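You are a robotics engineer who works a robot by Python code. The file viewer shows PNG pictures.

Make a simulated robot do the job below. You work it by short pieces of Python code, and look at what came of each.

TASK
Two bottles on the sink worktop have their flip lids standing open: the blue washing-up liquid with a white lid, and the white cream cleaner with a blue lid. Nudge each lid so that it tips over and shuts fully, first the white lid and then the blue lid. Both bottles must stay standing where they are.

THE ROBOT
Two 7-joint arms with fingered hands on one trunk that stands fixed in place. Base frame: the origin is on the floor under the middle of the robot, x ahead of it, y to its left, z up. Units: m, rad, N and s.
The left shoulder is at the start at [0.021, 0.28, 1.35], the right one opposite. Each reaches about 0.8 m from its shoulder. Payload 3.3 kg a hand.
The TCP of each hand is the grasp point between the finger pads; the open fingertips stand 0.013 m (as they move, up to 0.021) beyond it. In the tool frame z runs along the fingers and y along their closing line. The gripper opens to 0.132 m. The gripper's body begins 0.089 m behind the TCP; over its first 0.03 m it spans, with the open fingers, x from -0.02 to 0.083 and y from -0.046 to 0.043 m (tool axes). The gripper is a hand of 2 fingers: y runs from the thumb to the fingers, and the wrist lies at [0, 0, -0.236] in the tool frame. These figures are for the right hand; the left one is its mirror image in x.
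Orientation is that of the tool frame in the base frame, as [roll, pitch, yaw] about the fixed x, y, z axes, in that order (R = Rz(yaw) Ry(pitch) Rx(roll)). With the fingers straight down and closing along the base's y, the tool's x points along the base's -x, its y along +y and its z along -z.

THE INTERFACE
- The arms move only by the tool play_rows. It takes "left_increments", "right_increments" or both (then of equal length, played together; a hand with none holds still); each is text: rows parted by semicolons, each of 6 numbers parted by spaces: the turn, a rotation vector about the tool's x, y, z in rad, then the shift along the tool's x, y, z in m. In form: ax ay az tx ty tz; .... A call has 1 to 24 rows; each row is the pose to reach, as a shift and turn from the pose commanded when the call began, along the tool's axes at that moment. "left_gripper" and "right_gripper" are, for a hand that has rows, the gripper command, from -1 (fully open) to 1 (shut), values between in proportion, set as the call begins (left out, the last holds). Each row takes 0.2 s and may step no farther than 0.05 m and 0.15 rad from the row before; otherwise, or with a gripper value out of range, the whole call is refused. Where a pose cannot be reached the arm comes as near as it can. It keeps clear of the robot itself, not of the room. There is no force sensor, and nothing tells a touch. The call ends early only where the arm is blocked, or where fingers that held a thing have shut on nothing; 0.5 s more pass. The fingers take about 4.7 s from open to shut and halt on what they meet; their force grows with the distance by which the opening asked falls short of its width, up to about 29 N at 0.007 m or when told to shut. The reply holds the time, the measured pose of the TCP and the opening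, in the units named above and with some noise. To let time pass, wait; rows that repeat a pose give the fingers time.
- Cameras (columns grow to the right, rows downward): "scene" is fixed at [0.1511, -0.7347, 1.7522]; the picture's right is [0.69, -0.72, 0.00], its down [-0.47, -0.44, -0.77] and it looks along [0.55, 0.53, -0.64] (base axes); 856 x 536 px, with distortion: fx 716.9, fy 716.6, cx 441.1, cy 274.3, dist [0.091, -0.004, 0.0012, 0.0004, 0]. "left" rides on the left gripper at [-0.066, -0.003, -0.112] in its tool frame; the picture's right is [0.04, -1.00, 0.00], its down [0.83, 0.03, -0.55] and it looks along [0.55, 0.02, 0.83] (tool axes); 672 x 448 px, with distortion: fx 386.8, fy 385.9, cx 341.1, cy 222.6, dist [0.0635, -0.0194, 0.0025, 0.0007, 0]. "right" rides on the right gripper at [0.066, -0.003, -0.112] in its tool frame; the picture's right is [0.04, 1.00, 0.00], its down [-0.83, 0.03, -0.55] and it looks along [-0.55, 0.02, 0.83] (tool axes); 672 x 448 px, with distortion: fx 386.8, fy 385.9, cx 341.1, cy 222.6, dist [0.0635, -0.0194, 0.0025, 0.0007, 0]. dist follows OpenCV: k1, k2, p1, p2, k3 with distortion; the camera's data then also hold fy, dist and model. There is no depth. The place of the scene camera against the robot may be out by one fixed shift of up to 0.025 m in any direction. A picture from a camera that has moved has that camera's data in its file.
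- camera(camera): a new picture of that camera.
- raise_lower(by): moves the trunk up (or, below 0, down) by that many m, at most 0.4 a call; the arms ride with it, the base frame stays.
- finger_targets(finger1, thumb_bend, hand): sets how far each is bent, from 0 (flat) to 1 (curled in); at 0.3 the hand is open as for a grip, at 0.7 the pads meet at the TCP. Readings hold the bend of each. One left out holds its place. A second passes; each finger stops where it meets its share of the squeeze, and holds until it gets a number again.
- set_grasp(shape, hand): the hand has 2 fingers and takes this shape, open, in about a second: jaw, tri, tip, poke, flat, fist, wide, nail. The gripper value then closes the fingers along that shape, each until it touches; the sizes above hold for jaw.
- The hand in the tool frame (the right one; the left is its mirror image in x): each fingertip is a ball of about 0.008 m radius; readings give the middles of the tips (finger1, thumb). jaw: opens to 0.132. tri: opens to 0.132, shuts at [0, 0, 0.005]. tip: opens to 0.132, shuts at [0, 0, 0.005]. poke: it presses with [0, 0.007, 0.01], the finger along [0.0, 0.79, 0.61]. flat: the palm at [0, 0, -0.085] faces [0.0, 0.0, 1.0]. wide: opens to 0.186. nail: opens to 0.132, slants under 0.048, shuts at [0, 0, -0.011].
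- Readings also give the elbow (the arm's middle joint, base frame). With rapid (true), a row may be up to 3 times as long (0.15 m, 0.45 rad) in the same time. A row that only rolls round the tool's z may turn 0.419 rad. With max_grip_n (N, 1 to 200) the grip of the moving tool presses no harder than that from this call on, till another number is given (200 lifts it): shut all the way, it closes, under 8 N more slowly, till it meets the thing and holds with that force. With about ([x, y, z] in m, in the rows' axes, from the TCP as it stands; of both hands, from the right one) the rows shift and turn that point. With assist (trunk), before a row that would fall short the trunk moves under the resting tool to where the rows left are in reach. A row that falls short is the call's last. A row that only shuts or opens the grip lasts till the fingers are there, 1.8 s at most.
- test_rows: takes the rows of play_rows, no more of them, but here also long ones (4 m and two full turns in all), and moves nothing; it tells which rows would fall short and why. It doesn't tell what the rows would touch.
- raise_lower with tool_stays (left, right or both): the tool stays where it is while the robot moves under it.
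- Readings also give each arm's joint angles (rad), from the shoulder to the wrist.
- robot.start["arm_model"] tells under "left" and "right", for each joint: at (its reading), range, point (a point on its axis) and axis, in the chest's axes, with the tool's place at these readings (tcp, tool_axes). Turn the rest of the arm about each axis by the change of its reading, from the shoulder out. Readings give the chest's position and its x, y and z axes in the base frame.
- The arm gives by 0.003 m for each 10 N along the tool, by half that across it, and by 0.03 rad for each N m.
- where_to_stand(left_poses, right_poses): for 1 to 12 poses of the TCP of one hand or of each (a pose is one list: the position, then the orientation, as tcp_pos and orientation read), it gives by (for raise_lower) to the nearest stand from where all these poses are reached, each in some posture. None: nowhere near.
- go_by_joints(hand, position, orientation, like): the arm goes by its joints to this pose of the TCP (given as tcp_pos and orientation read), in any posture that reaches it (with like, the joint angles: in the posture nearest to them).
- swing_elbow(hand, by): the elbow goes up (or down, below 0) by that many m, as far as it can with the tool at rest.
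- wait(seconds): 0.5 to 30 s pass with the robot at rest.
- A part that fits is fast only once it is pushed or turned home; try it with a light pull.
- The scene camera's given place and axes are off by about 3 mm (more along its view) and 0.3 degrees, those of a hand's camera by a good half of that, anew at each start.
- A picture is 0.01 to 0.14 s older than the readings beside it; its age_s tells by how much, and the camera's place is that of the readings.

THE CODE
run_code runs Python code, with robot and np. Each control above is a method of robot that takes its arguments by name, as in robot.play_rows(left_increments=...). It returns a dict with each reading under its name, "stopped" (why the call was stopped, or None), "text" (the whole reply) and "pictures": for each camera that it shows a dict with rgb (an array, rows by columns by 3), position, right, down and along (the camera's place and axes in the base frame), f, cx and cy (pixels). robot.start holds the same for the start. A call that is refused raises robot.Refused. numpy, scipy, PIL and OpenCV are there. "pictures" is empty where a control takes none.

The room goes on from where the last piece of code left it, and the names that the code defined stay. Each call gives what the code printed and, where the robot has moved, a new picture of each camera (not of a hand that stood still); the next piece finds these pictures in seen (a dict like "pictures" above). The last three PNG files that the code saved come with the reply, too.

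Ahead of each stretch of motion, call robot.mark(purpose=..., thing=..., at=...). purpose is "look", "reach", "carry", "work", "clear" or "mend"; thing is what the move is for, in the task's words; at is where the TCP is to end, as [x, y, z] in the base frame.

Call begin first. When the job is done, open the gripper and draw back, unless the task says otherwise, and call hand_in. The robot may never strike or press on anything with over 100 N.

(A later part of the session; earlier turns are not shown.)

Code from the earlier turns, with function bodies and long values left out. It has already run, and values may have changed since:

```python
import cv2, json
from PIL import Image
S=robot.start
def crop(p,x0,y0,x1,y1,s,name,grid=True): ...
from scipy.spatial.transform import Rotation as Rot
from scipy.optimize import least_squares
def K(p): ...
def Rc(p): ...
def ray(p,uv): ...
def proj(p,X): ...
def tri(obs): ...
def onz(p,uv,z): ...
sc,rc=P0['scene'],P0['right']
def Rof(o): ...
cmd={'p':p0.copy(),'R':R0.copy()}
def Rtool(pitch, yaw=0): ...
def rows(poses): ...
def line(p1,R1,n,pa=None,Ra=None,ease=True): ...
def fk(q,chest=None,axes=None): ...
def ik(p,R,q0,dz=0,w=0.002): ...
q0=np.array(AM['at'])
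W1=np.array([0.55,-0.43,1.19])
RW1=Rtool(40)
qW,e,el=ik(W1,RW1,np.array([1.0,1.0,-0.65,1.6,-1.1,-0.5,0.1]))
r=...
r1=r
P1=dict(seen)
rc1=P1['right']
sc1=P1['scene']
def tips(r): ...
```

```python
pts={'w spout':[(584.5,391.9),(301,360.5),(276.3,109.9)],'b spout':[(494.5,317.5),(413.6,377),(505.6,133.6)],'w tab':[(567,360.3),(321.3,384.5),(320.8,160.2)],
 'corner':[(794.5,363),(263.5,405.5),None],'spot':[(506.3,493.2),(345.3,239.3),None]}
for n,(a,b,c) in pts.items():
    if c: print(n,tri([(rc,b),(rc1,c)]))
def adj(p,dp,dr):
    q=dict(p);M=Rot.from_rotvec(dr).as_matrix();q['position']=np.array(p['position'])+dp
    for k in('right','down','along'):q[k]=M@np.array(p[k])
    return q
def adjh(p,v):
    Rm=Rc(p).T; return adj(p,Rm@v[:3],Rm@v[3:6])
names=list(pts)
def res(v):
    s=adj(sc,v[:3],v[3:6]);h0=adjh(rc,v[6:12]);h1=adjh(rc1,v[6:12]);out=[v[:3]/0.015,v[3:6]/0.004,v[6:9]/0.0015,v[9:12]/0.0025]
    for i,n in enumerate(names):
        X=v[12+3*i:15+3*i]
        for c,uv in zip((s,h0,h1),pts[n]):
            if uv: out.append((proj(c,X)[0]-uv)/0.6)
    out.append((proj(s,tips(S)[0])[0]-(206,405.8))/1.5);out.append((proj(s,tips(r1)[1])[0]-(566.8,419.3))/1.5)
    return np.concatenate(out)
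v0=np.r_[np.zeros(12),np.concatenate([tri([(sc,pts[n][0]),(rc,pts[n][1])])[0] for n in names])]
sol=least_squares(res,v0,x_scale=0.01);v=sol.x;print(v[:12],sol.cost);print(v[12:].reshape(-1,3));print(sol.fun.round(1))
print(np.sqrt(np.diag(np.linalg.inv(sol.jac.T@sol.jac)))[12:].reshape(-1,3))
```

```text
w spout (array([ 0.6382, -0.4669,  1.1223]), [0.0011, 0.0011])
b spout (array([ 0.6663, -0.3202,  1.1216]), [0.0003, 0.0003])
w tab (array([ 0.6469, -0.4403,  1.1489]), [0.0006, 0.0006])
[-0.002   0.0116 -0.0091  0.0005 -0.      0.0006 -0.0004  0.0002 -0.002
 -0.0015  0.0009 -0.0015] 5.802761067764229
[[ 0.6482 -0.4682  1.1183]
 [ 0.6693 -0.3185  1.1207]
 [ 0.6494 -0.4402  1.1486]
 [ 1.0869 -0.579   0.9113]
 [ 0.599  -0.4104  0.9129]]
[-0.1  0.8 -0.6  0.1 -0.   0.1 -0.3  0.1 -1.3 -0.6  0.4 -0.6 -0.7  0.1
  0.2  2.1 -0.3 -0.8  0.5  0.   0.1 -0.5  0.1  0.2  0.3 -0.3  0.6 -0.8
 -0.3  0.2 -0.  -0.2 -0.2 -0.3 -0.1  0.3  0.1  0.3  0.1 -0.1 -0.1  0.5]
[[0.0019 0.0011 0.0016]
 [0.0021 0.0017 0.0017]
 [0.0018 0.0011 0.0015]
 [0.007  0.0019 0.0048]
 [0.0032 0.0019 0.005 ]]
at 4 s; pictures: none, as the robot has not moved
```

```python
def play(poses,g=None,**kw):
    a=dict(right_increments=rows(poses),**kw)
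    if g is not None:a['right_gripper']=g
    r=robot.play_rows(**a)
    cmd['p']=np.array(poses[-1][0],float);cmd['R']=poses[-1][1].copy()
    print('stopped',r['stopped'],'t',r['time'],'cmd',cmd['p'],'tcp',r['right_tcp_pos'],r['right_orientation'],'w',r['right_gripper_width'],r['right_fingertips'],r['right_joint angles'])
    return r
W2=np.array([0.632,-0.405,1.158]);RW=Rtool(40)
ps=line(W2,RW,23)
print(robot.test_rows(right_increments=rows(ps))['text'])
robot.mark(purpose='reach',thing='white lid of the blue washing-up liquid',at=W2.tolist())
r2=play(ps,1)
```

```text
every row is in reach
right fingertips at the last pose, as now bent (base frame): [[0.636, -0.331, 1.155], [0.636, -0.479, 1.155]]
stopped None t 13.2 cmd [ 0.632 -0.405  1.158] tcp [0.6312, -0.4049, 1.1577] [3.14, 0.873, 3.141] w 0.0001 [[-0.0006, 0.0037, 0.0054], [-0.0003, -0.0089, 0.0041]] [1.133, 0.836, -0.731, 1.395, -1.049, -0.627, 0.017]
at 13 s; pictures: scene, right
```

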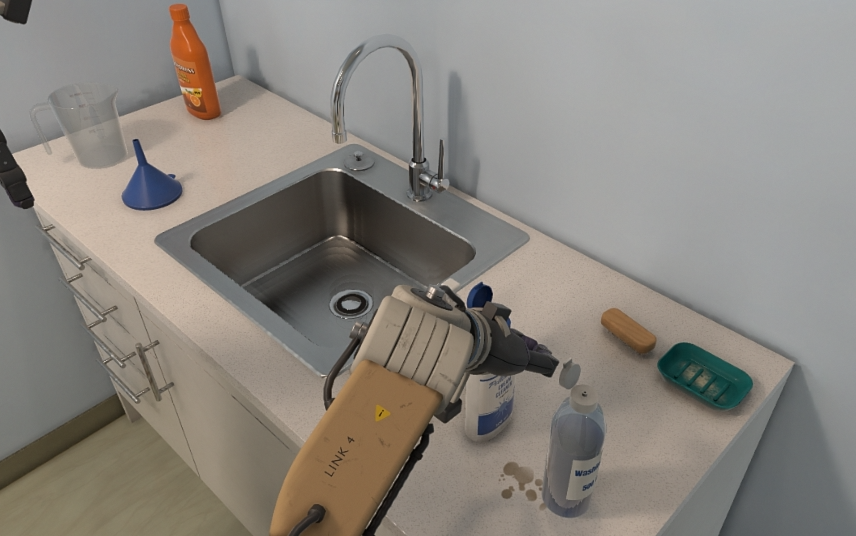

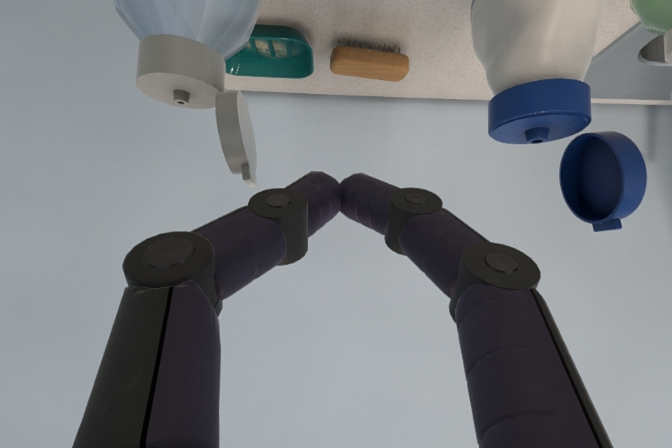

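```python
P2=dict(seen);rc2=P2['right'];sc2=P2['scene']
crop(rc2,125,25,275,195,6,'a.png')
crop(rc2,480,70,660,240,6,'b.png')
crop(rc,282,338,332,394,16,'c.png')
print(proj(rc2,tips(r2)))
```

```text
[[354.6572 195.6018]
 [318.0055 195.3781]]
at 13 s; pictures: a.png, b.png, c.png
```

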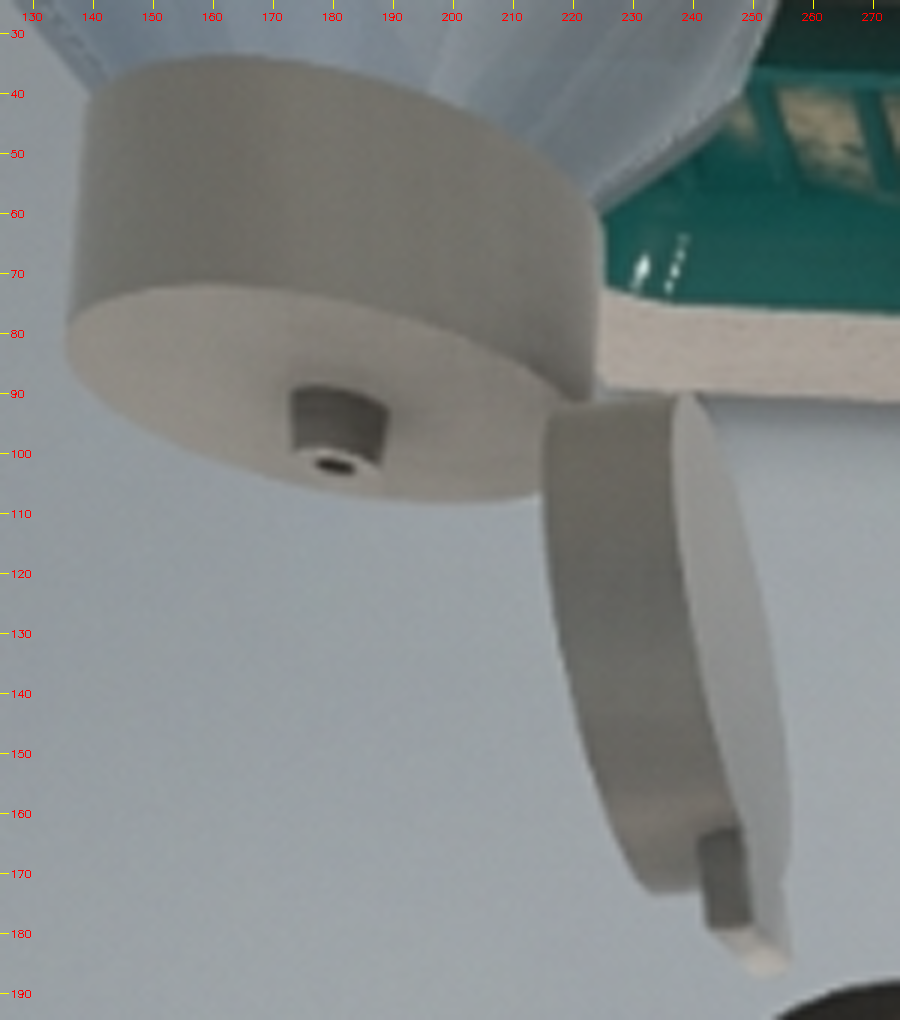

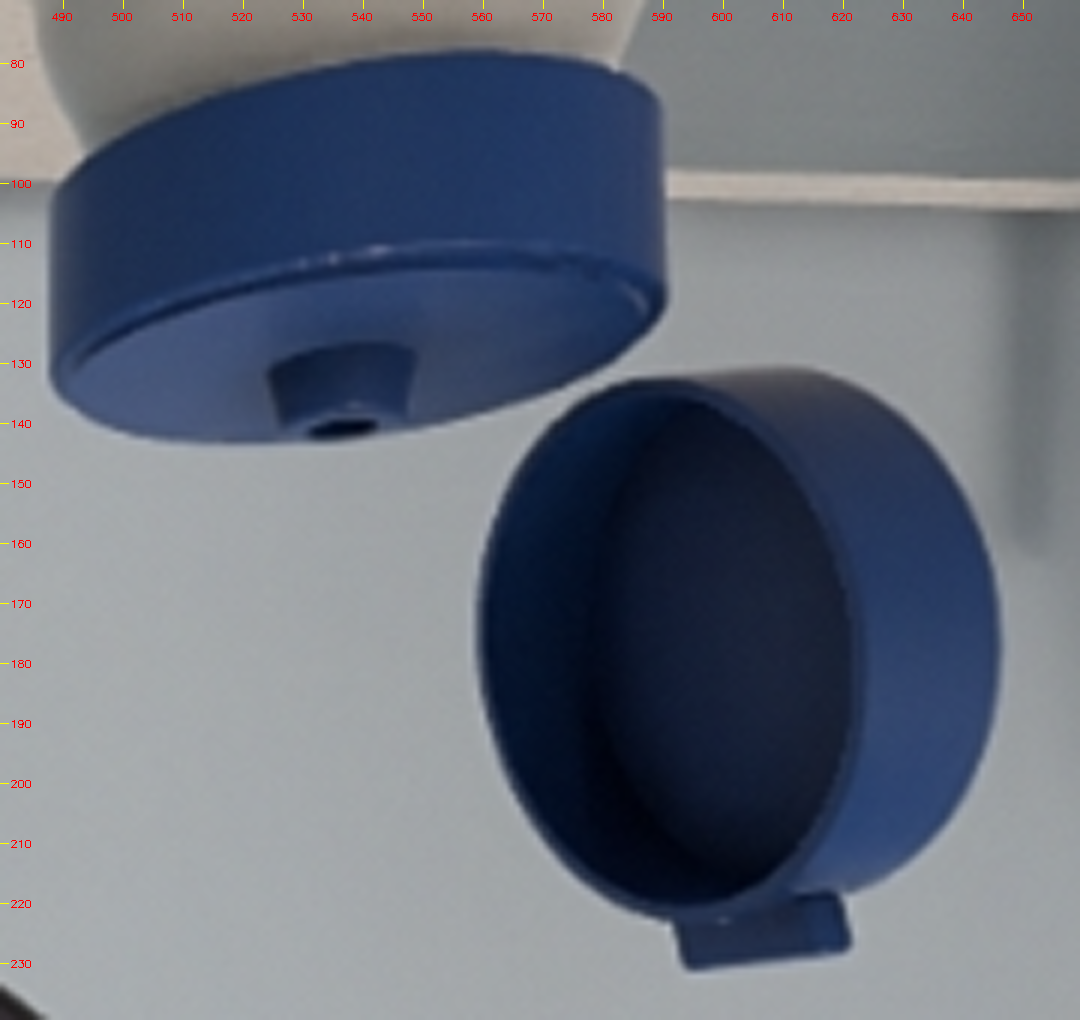

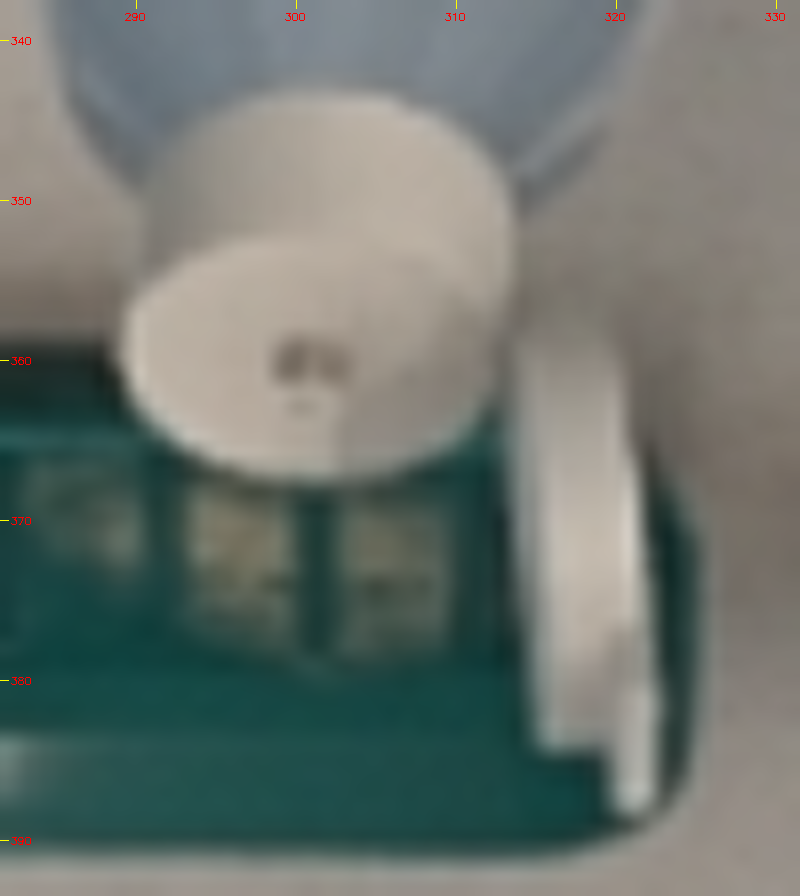

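```python
pts={'w spout':[(584.5,391.9),(300.4,362.8),(276.3,109.9),(180.4,102.0)],'b spout':[(494.5,317.5),(413.6,377),(505.6,133.6),(536.6,140.8)],'w tab':[(567,360.3),(321.3,384.7),(320.8,160.2),(249.5,183)],
 'corner':[(794.5,363),(263.5,405.5),None,None],'spot':[(506.3,493.2),(345.3,239.3),None,None]}
def cams(v): return [adj(sc,v[:3],v[3:6])]+[adjh(c,v[6:12]) for c in (rc,rc1,rc2)]
def res(v):
    cs=cams(v);s=cs[0];out=[v[:3]/0.015,v[3:6]/0.004,v[6:9]/0.0015,v[9:12]/0.0025]
    for i,n in enumerate(names):
        X=v[12+3*i:15+3*i]
        for c,uv in zip(cs,pts[n]):
            if uv: out.append((proj(c,X)[0]-uv)/0.6)
    out.append((proj(s,tips(S)[0])[0]-(206,405.8))/1.5);out.append((proj(s,tips(r1)[1])[0]-(566.8,419.3))/1.5)
    return np.concatenate(out)
sol=least_squares(res,v,x_scale=0.01);v=sol.x;print(v[:12],sol.cost);print(v[12:].reshape(-1,3))
V=v.copy();CS=cams(V)
def cp(x0,y0,s,l): return [(x0+a/s-.5,y0+b/s-.5) for a,b in l]
# model: cx,cy,cz,r,phi(hinge direction),theta,thick,hinge offset out, hinge offset up
def circ(m,which,th=None,n=240):
    c=np.array(m[:3]);r,phi,theta,t,ho,hu=m[3:9]
    if th is not None: theta=th
    u=np.array([np.cos(phi),np.sin(phi),0]);z=np.array([0,0,1.]);a=np.cross(u,z)
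    ang=np.linspace(0,2*np.pi,n)[:,None]
    if which=='cap': return c+r*(np.cos(ang)*u+np.sin(ang)*a)
    H=c+(r+ho)*u+hu*z; d=-u*np.cos(theta)+z*np.sin(theta); nn=u*np.sin(theta)+z*np.cos(theta)
    cc=H+d*(r+ho)+(t if which=='top' else 0)*nn
    return cc+r*(np.cos(ang)*d+np.sin(ang)*a)
Ew=[(3,'cap',cp(125,25,6,[(66,338),(100,300),(200,284),(330,297),(450,328),(550,375),(100,398),(200,455),(330,492),(450,504),(520,498)])),
 (3,'top',cp(125,25,6,[(672,440),(680,560),(705,700),(735,810),(688,392),(720,450),(760,590),(785,730),(791,820)])),
 (3,'bot',cp(125,25,6,[(543,450),(550,580),(580,730),(620,840),(648,888)])),
 (2,'cap',cp(240,60,9,[(98,365),(150,312),(270,290),(150,430),(270,475),(400,487),(510,465),(558,420)])),
 (2,'top',cp(240,60,9,[(686,420),(712,590),(735,760)])),(2,'bot',cp(240,60,9,[(570,430),(595,610),(622,800)])),
 (0,'bot',cp(520,345,10,[(570,190),(607,245),(590,335),(540,410),(485,441),(448,385),(465,295),(515,220)])),
 (0,'cap',cp(520,345,10,[(784,510),(740,585),(660,606),(560,575),(498,490),(620,393),(730,430)]))]
Eb=[(3,'cap',cp(480,70,6,[(52,380),(110,425),(230,444),(450,420),(580,372),(660,310),(600,255),(480,242),(330,258),(170,305)])),
 (3,'bot',cp(480,70,6,[(477,630),(505,495),(570,410),(660,377),(770,425),(845,550),(866,680),(840,815),(770,900),(690,923),(590,880),(510,770)])),
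 (3,'top',cp(480,70,6,[(810,368),(900,415),(975,525),(1001,650),(975,780),(915,855)])),
 (2,'bot',cp(465,85,8,[(473,570),(505,425),(600,347),(700,410),(747,580),(725,730),(590,822),(505,735)])),
 (2,'top',cp(465,85,8,[(740,342),(820,410),(869,570),(845,715)])),
 (2,'cap',cp(465,85,8,[(76,355),(150,402),(250,411),(450,380),(570,325),(600,275),(430,233),(250,257)])),
 (0,'bot',cp(450,265,6,[(225,119),(257,175),(230,255),(170,299),(133,250),(160,165)])),
 (0,'cap',cp(450,265,6,[(175,340),(265,276),(364,340),(270,404)]))]
def fit(E,m0,sp):
    def f(m):
        out=[]
        for ci,w,l in E:
            P=proj(CS[ci],circ(m,w,n=400))
            for uv in l:
                i=np.argmin(np.linalg.norm(P[:-1]-uv,axis=1));t=P[i+1]-P[i];t/=np.linalg.norm(t);d=uv-P[i]
                out.append(t[0]*d[1]-t[1]*d[0])
        return np.r_[out,(m[:2]-sp[:2])/0.0005]
    s=least_squares(f,m0,x_scale=[.01]*4+[.3,.3]+[.01]*3,loss='soft_l1',diff_step=None);print(s.x,np.degrees(s.x[4:6]),np.abs(s.fun).mean());return s.x
mw=fit(Ew,np.r_[V[12:14],V[14]-0.004,0.016,1.62,1.76,0.007,0.001,0.0005],V[12:15])
mb=fit(Eb,np.r_[V[15:17],V[17]-0.005,0.019,1.6,1.76,0.01,0.002,0.001],V[15:18])
def overlay(c,m,box,s,name,th=None):
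    x0,y0,x1,y1=box;im=cv2.resize(c['rgb'][y0:y1,x0:x1],None,fx=s,fy=s,interpolation=cv2.INTER_CUBIC).copy()
    for w,col in (('cap',(255,0,0)),('bot',(0,255,0)),('top',(255,255,0))):
        P=(proj(c,circ(m,w,th))-[x0,y0]+.5)*s;cv2.polylines(im,[P.astype(np.int32)],True,col,1)
    Image.fromarray(im).save(name)
overlay(CS[3],mw,(125,25,275,195),5,'a.png');overlay(CS[3],mb,(480,70,660,240),5,'b.png');overlay(CS[1],mb,(380,340,460,420),8,'c.png')
```

```text
[-0.0022  0.0124 -0.0087 -0.0009 -0.0005 -0.0002 -0.0001  0.0001 -0.0007
 -0.0019 -0.0006 -0.0021] 6.687904176733406
[[ 0.6493 -0.4685  1.1186]
 [ 0.6695 -0.3195  1.121 ]
 [ 0.6489 -0.4405  1.1491]
 [ 1.089  -0.5799  0.9102]
 [ 0.5996 -0.411   0.9125]]
[ 0.6492 -0.4684  1.1146  0.0154  1.5686  1.7496  0.0074  0.0002  0.0004] [ 89.8725 100.2468] 0.30960420540384564
[ 0.6699 -0.3195  1.1153  0.0196  1.5668  1.7555  0.0084 -0.001   0.0037] [ 89.7708 100.5813] 0.5591830340137875
at 13 s; pictures: a.png, b.png, c.png
```

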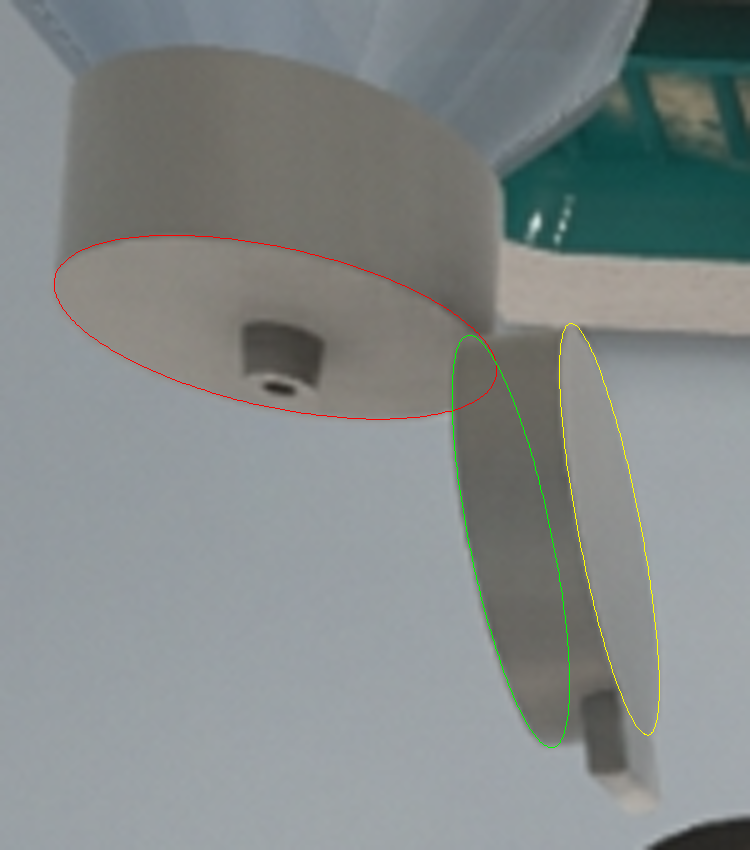

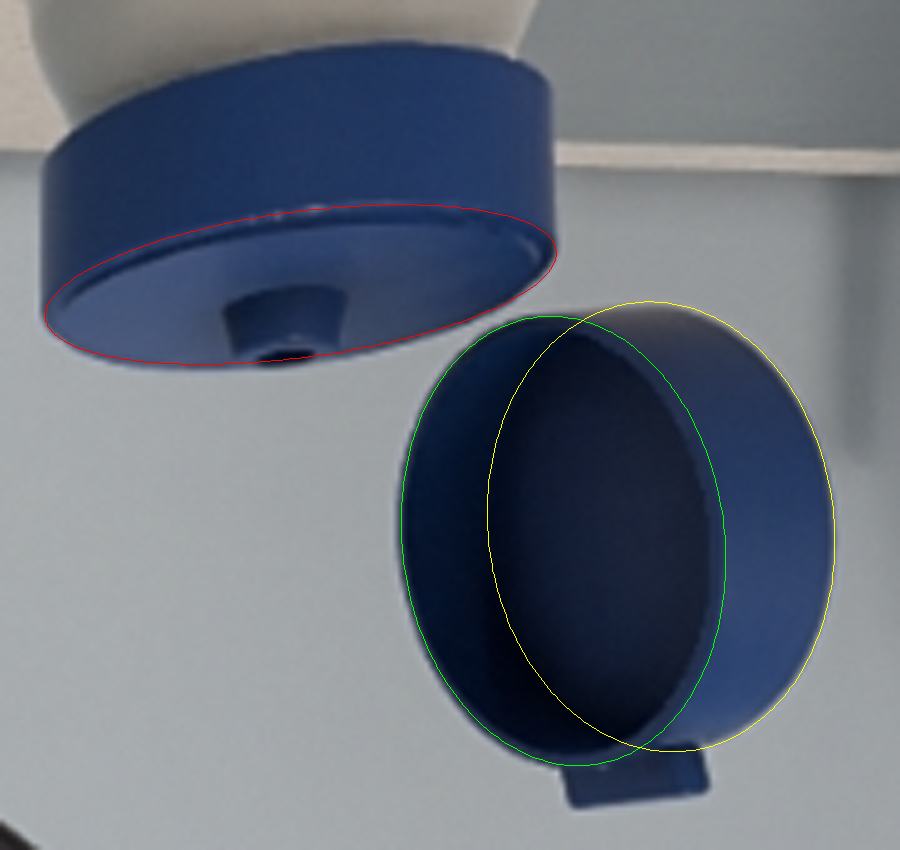

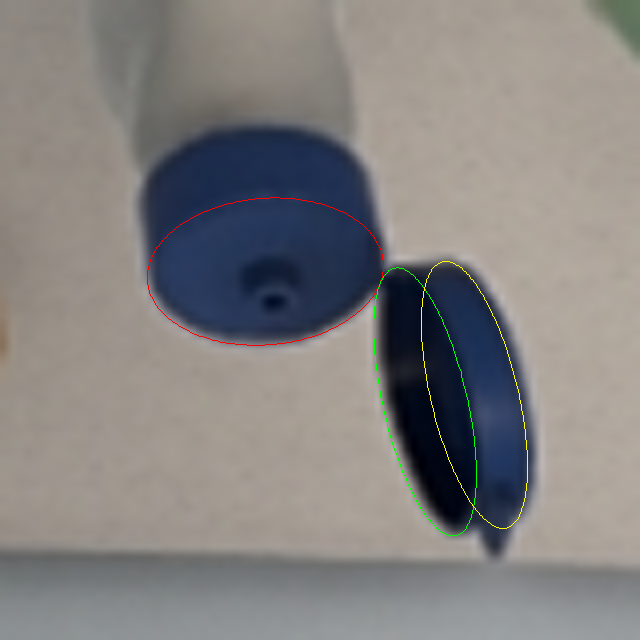

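```python
Rm=Rof(r2['right_orientation']);pm=np.array(r2['right_tcp_pos'])
def intool(uv,x):
    o,d=ray(CS[3],uv);o=Rm.T@(o-pm);d=Rm.T@d;return o+d*(x-o[0])/d[0]
for x in (0.009,0.011,0.013): print(x,intool((277,200),x),intool((249,206),x),intool((307,200),x),intool((168,253),x),intool((417,198),x))
print(intool((288,265),-0.010),intool((316,172),0.006))
tT=np.array(r2['right_fingertips'][1]);tF=np.array(r2['right_fingertips'][0])
def spheres():
    out=[]
    for t,k,k2 in((tT,np.array([0,-0.021,-0.010]),np.array([0,-0.041,-0.035])),(tF,np.array([0,0.021,-0.007]),np.array([0,0.040,-0.033]))):
        for s in np.linspace(0,1,6): out.append((t+(k-t)*s,0.008))
        out.append((k,0.0115))
        for s in np.linspace(0,1,6): out.append((k+(k2-k)*s,0.009))
    return out
def lidframe(m,th):
    c=np.array(m[:3]);r,phi,_,t,ho,hu=m[3:9];u=np.array([np.cos(phi),np.sin(phi),0]);z=np.array([0,0,1.])
    H=c+(r+ho)*u+hu*z;return H,-u*np.cos(th)+z*np.sin(th),u*np.sin(th)+z*np.cos(th),np.cross(u,z)
def gap(m,th,p,R):
    H,d,n,a=lidframe(m,th);cc=H+d*(m[3]+m[7]);best=(9,)
    for i,(s,rad) in enumerate(spheres()):
        X=p+R@s;w=X-cc;h=w@n;rr=w-h*n;L=np.linalg.norm(rr)
        Q=cc+rr*min(1,m[3]/L)+np.clip(h,0,m[6])*n;g=np.linalg.norm(X-Q)
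        if g-rad<best[0]: N=(Q-X)/max(g,1e-9);best=(g-rad,i,N,np.cross(Q-H,N)@a)
    return best
def arcpose(m,th,rad,R,dx=0,off=0):
    H,d,n,a=lidframe(m,np.radians(th));return H+d*rad+n*(m[6]+0.008+off)+np.array([dx,0,0])-R@tT
for R,dx in ((RW,0),(RW,-0.003),(Rtool(40,-20),-0.002)):
  print('---')
  for th in (130,120,110,100,80,60,40,20,10,0):
    p=arcpose(mw,th,0.021+0.003*min(th,60)/60,R,dx)
    for t in np.arange(100,-10,-1.):
        g=gap(mw,np.radians(t),p,R)
        if g[0]>=-1e-5:break
    print(th,p,t,round(g[0],4),g[1],g[2].round(2),round(g[3],4))
```

```text
0.009 [ 0.009  -0.0199 -0.0164] [ 0.009  -0.027  -0.0202] [ 0.009  -0.0114 -0.0157] [ 0.009  -0.0409 -0.0418] [ 0.009   0.0209 -0.0121]
0.011 [ 0.011  -0.0193 -0.0197] [ 0.011  -0.0262 -0.0234] [ 0.011  -0.0112 -0.0191] [ 0.011  -0.0396 -0.0443] [ 0.011   0.02   -0.0157]
0.013 [ 0.013  -0.0188 -0.0231] [ 0.013  -0.0254 -0.0267] [ 0.013  -0.0109 -0.0225] [ 0.013  -0.0383 -0.0468] [ 0.013   0.0191 -0.0192]
[-0.01   -0.0167 -0.0223] [ 0.006  -0.0101  0.0086]
---
130 [ 0.6459 -0.4166  1.1259] 67.0 0.0001 9 [ 0.38 -0.82 -0.43] 0.0164
120 [ 0.6459 -0.4185  1.1305] 69.0 0.0003 9 [ 0.51 -0.68 -0.53] 0.0164
110 [ 0.6459 -0.4212  1.1347] 69.0 0.0003 6 [-0.   -0.93 -0.36] 0.0206
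100 [ 0.6459 -0.4245  1.1384] 65.0 0.0002 6 [-0.   -0.91 -0.42] 0.0239
80 [ 0.6459 -0.4329  1.1438] 56.0 0.0001 6 [ 0.13 -0.71 -0.69] 0.0258
60 [ 0.6459 -0.4425  1.1459] 48.0 0.0003 6 [ 0.29 -0.26 -0.92] 0.0197
40 [ 0.6459 -0.4516  1.1441] 39.0 0.0001 2 [-0.   -0.63 -0.78] 0.0287
20 [ 0.6458 -0.4593  1.1395] 20.0 -0.0 0 [-0.   -0.34 -0.94] 0.022
10 [ 0.6458 -0.4624  1.1364] 10.0 -0.0 0 [-0.   -0.17 -0.98] 0.0215
0 [ 0.6458 -0.4649  1.1329] -5.0 0.0001 13 [ 0.    0.09 -1.  ] 0.0071
---
130 [ 0.6429 -0.4166  1.1259] 74.0 0.0001 9 [ 0.73 -0.58 -0.35] 0.0112
120 [ 0.6429 -0.4185  1.1305] 73.0 0.0001 6 [-0.   -0.96 -0.29] 0.0171
110 [ 0.6429 -0.4212  1.1347] 69.0 0.0003 6 [-0.   -0.93 -0.36] 0.0206
100 [ 0.6429 -0.4245  1.1384] 65.0 0.0002 6 [ 0.06 -0.89 -0.46] 0.0231
80 [ 0.6429 -0.4329  1.1438] 57.0 0.0003 6 [ 0.28 -0.61 -0.74] 0.0222
60 [ 0.6429 -0.4425  1.1459] 53.0 0.0001 6 [ 0.46 -0.03 -0.89] 0.0107
40 [ 0.6429 -0.4516  1.1441] 39.0 0.0001 2 [-0.   -0.63 -0.78] 0.0287
20 [ 0.6428 -0.4593  1.1395] 20.0 -0.0 0 [-0.   -0.34 -0.94] 0.022
10 [ 0.6428 -0.4624  1.1364] 10.0 -0.0 0 [-0.   -0.17 -0.98] 0.0215
0 [ 0.6428 -0.4649  1.1329] -5.0 0.0001 13 [ 0.    0.09 -1.  ] 0.0071
---
130 [ 0.6472 -0.416   1.1259] 92.0 0.0001 6 [ 0.1  -0.99  0.02] 0.0176
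120 [ 0.6472 -0.4179  1.1305] 87.0 0.0001 6 [ 0.15 -0.98 -0.1 ] 0.0197
110 [ 0.6472 -0.4206  1.1347] 82.0 0.0 6 [ 0.23 -0.94 -0.25] 0.0208
100 [ 0.6472 -0.4239  1.1384] 77.0 0.0 6 [ 0.31 -0.86 -0.41] 0.0208
80 [ 0.6471 -0.4323  1.1438] 68.0 0.0 6 [ 0.46 -0.55 -0.7 ] 0.0169
60 [ 0.6471 -0.4419  1.1459] 58.0 0.0001 2 [-0.   -0.85 -0.53] 0.0281
40 [ 0.6471 -0.451   1.1441] 40.0 -0.0 0 [-0.   -0.64 -0.77] 0.023
20 [ 0.6471 -0.4587  1.1395] 20.0 -0.0 0 [-0.   -0.34 -0.94] 0.022
10 [ 0.6471 -0.4618  1.1364] 10.0 -0.0 0 [-0.   -0.17 -0.98] 0.0215
0 [ 0.6471 -0.4643  1.1329] -4.0 0.0 13 [ 0.    0.07 -1.  ] 0.0085
at 13 s; pictures: none, as the robot has not moved
```

```python
def spheres():
    out=[]
    for t,k,k2 in((tT,np.array([0,-0.0193,-0.019]),np.array([0,-0.039,-0.045])),(tF,np.array([0,0.020,-0.0157]),np.array([0,0.038,-0.041]))):
        for s in np.linspace(0,1,6): out.append((t+(k-t)*s,0.008))
        out.append((k+[0.005,0,0],0.009))
        for s in np.linspace(0,1,6): out.append((k+(k2-k)*s,0.009))
    return out
from scipy.interpolate import PchipInterpolator
def spline(wp,steps,R):
    T=np.r_[0,np.cumsum(steps)];f=PchipInterpolator(T,np.array([cmd['p'],*wp]),axis=0);return [(f(t),R) for t in range(1,T[-1]+1)]
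def sim(m,ps):
    t=100.
    for p,R in ps:
        g0=gap(m,np.radians(t),p,R);g=g0
        while g[0]<-1e-5 and t>0: t-=1;g=gap(m,np.radians(t),p,R)
        print(p,t,round(g[0],4),g[1],g[2].round(2),round(g[3],4))
xw=0.646
psw=spline([[xw,-0.409,1.142],[xw,-0.428,1.142],[xw,-0.446,1.1435],[xw,-0.459,1.1395],[xw,-0.465,1.1345]],[4,5,5,4,3],RW)
sim(mw,psw);print(robot.test_rows(right_increments=rows(psw))['text'])
```

```text
[ 0.637  -0.4053  1.1522] 100.0 0.0187 1 [ 0.23 -0.9  -0.37] 0.0205
[ 0.6415 -0.4062  1.1471] 100.0 0.015 2 [ 0.22 -0.92 -0.34] 0.0213
[ 0.6448 -0.4075  1.1434] 100.0 0.0117 3 [ 0.25 -0.9  -0.36] 0.0203
[ 0.646 -0.409  1.142] 100.0 0.0096 3 [ 0.23 -0.92 -0.32] 0.0215
[ 0.646  -0.4114  1.142 ] 100.0 0.0074 3 [ 0.25 -0.9  -0.37] 0.0202
[ 0.646 -0.415  1.142] 100.0 0.0043 3 [ 0.3  -0.83 -0.47] 0.0171
[ 0.646  -0.4194  1.142 ] 100.0 0.0003 2 [ 0.17 -0.95 -0.27] 0.0232
[ 0.646  -0.4239  1.142 ] 90.0 0.0002 3 [ 0.33 -0.76 -0.55] 0.0179
[ 0.646 -0.428  1.142] 81.0 0.0002 3 [ 0.25 -0.82 -0.51] 0.0225
[ 0.646  -0.4317  1.1422] 74.0 0.0001 3 [ 0.21 -0.81 -0.55] 0.0239
[ 0.646  -0.4354  1.1425] 67.0 0.0003 3 [ 0.19 -0.77 -0.61] 0.0245
[ 0.646 -0.439  1.143] 61.0 0.0004 2 [-0.   -0.87 -0.48] 0.0271
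[ 0.646  -0.4425  1.1433] 55.0 0.0005 2 [-0.   -0.82 -0.57] 0.0276
[ 0.646  -0.446   1.1435] 49.0 0.0001 0 [-0.   -0.75 -0.66] 0.021
[ 0.646  -0.4495  1.1431] 41.0 0.0003 0 [-0.   -0.66 -0.75] 0.0211
[ 0.646  -0.453   1.1421] 33.0 0.0003 0 [-0.   -0.54 -0.84] 0.0211
[ 0.646  -0.4562  1.1408] 26.0 0.0002 0 [-0.   -0.44 -0.9 ] 0.0213
[ 0.646  -0.459   1.1395] 20.0 0.0001 0 [-0.   -0.34 -0.94] 0.0217
[ 0.646  -0.4613  1.1381] 14.0 0.0004 0 [-0.   -0.24 -0.97] 0.0219
[ 0.646  -0.4633  1.1364] 9.0 0.0002 0 [-0.   -0.16 -0.99] 0.0222
[ 0.646  -0.465   1.1345] 4.0 0.0001 0 [-0.   -0.07 -1.  ] 0.0222
every row is in reach
right fingertips at the last pose, as now bent (base frame): [[0.65, -0.461, 1.131], [0.649, -0.474, 1.132]]
at 13 s; pictures: scene
```

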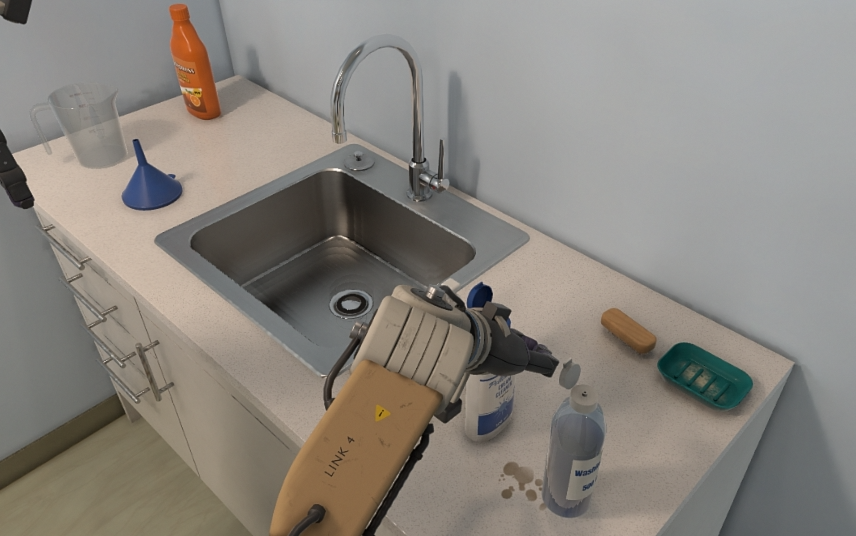

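```python
robot.mark(purpose='work',thing='white lid of the blue washing-up liquid',at=psw[14][0].tolist())
r3=play(psw[:15])
def look():
    a=robot.camera(camera='right')['pictures']['right'];b=robot.camera(camera='scene')['pictures']['scene']
    return adjh(a,V[6:12]),adj(b,V[:3],V[3:6])
h,s=look()
overlay(h,mw,(210,60,400,240),5,'a.png',np.radians(41));overlay(s,mw,(520,340,640,530),5,'b.png',np.radians(41))
```

```text
stopped None t 16.5 cmd [ 0.646  -0.4495  1.1431] tcp [0.6459, -0.4503, 1.144] [3.141, 0.876, -3.14] w 0.0006 [[-0.0006, 0.0037, 0.0054], [-0.0003, -0.0089, 0.0041]] [1.138, 0.852, -0.749, 1.206, -0.939, -0.506, -0.168]
at 17 s; pictures: scene, right, a.png, b.png
```

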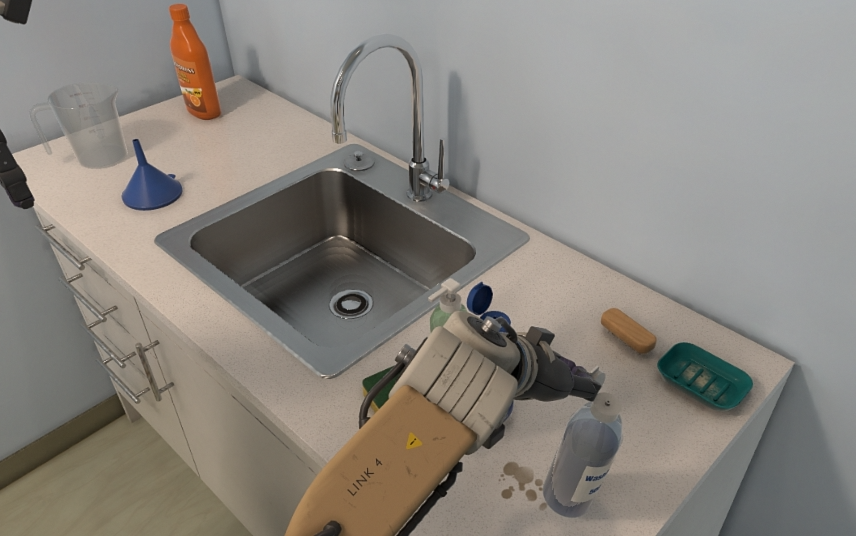

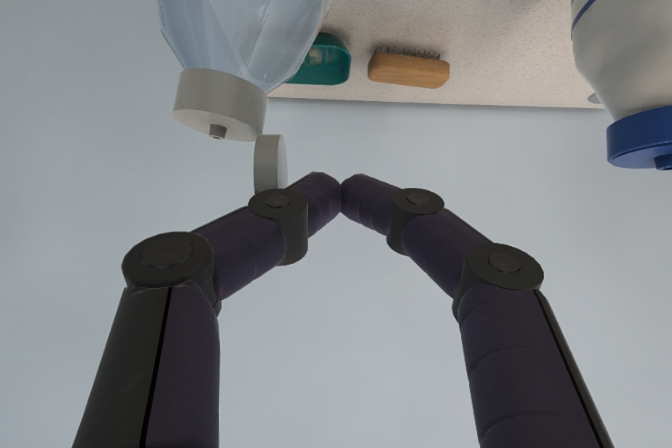

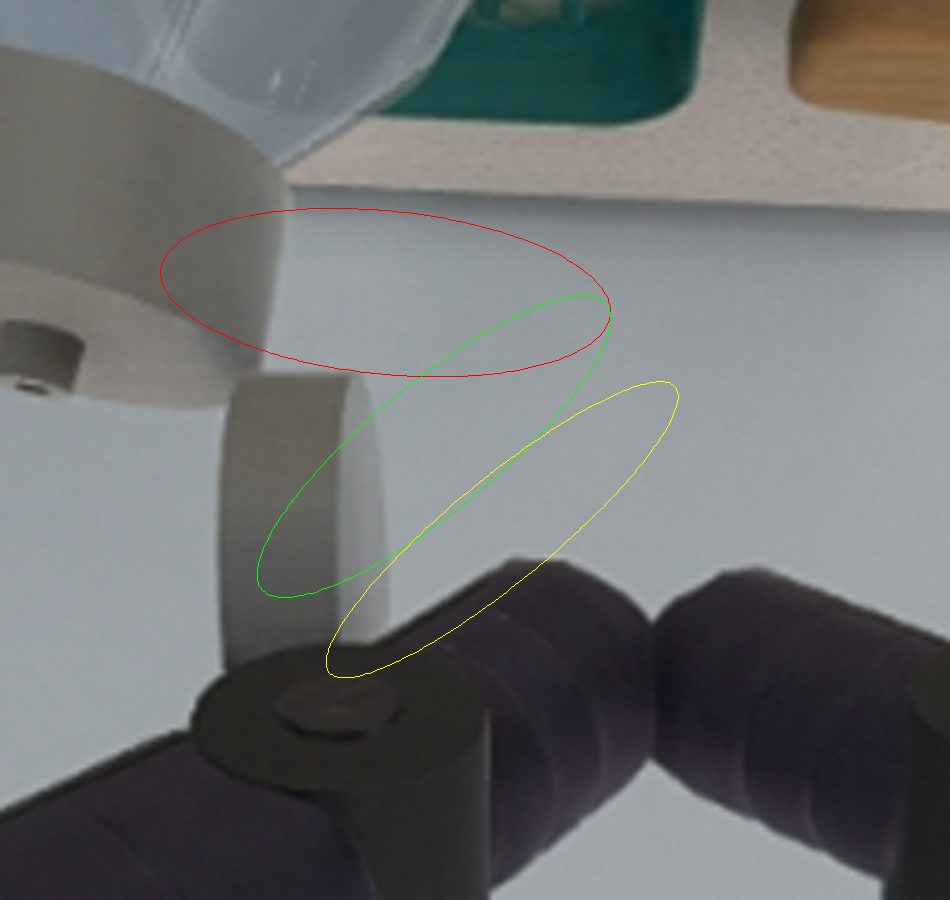

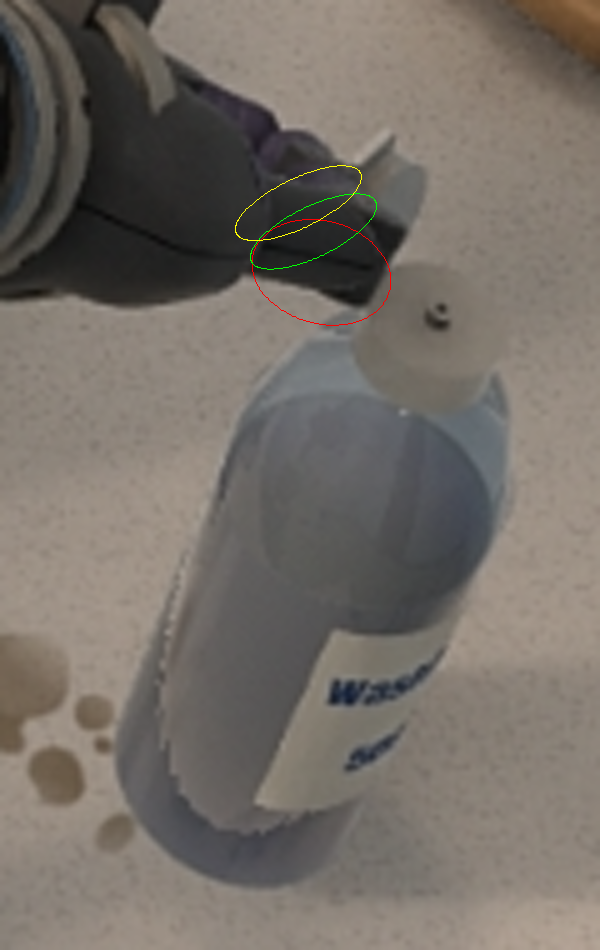

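```python
h3,s3=h,s
crop(h3,160,55,350,235,6,'a.png');crop(s3,530,345,640,525,6,'b.png')
print(tri([(h3,(216.2,137.2)),(s3,(607.6,401.8))]))
```

```text
(array([ 0.6549, -0.4949,  1.1194]), [0.0009, 0.0009])
at 17 s; pictures: a.png, b.png
```

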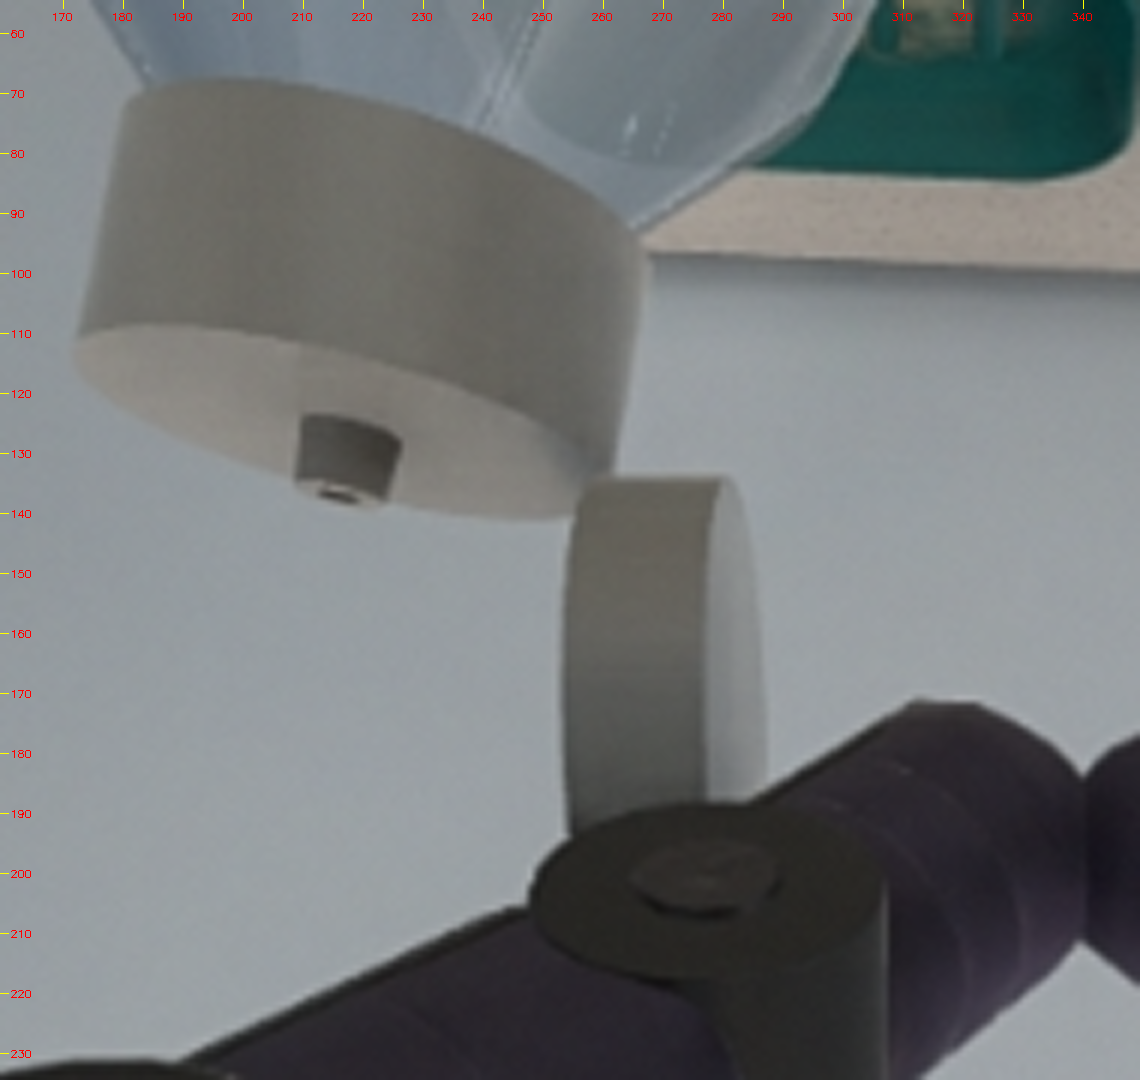

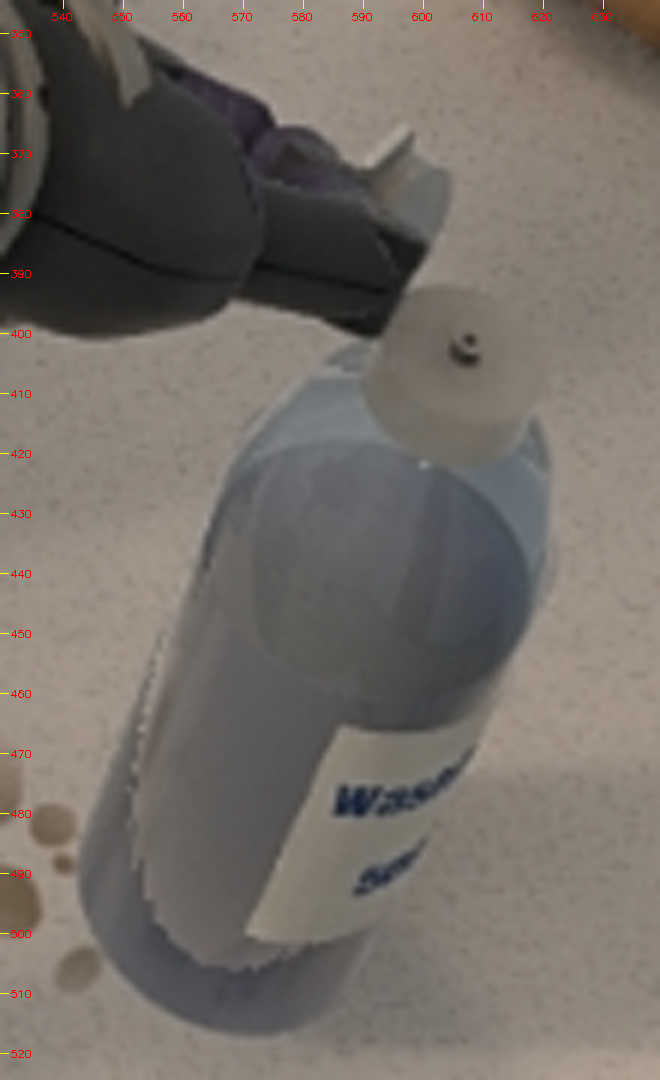

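```python
pb=[0.646,-0.411,1.1415]
robot.mark(purpose='mend',thing='blue washing-up liquid bottle, let it stand upright again',at=pb)
r4=play(line(pb,RW,16))
h4,s4=look()
overlay(h4,mw,(120,50,350,240),5,'a.png');overlay(s4,mw,(520,340,640,530),5,'b.png')
```

```text
stopped None t 19.8 cmd [ 0.646  -0.411   1.1415] tcp [0.6457, -0.4113, 1.1415] [3.141, 0.876, -3.14] w 0.0002 [[-0.0006, 0.0037, 0.0054], [-0.0003, -0.0089, 0.0041]] [1.124, 0.805, -0.756, 1.293, -0.956, -0.599, -0.082]
at 20 s; pictures: scene, right, a.png, b.png
```

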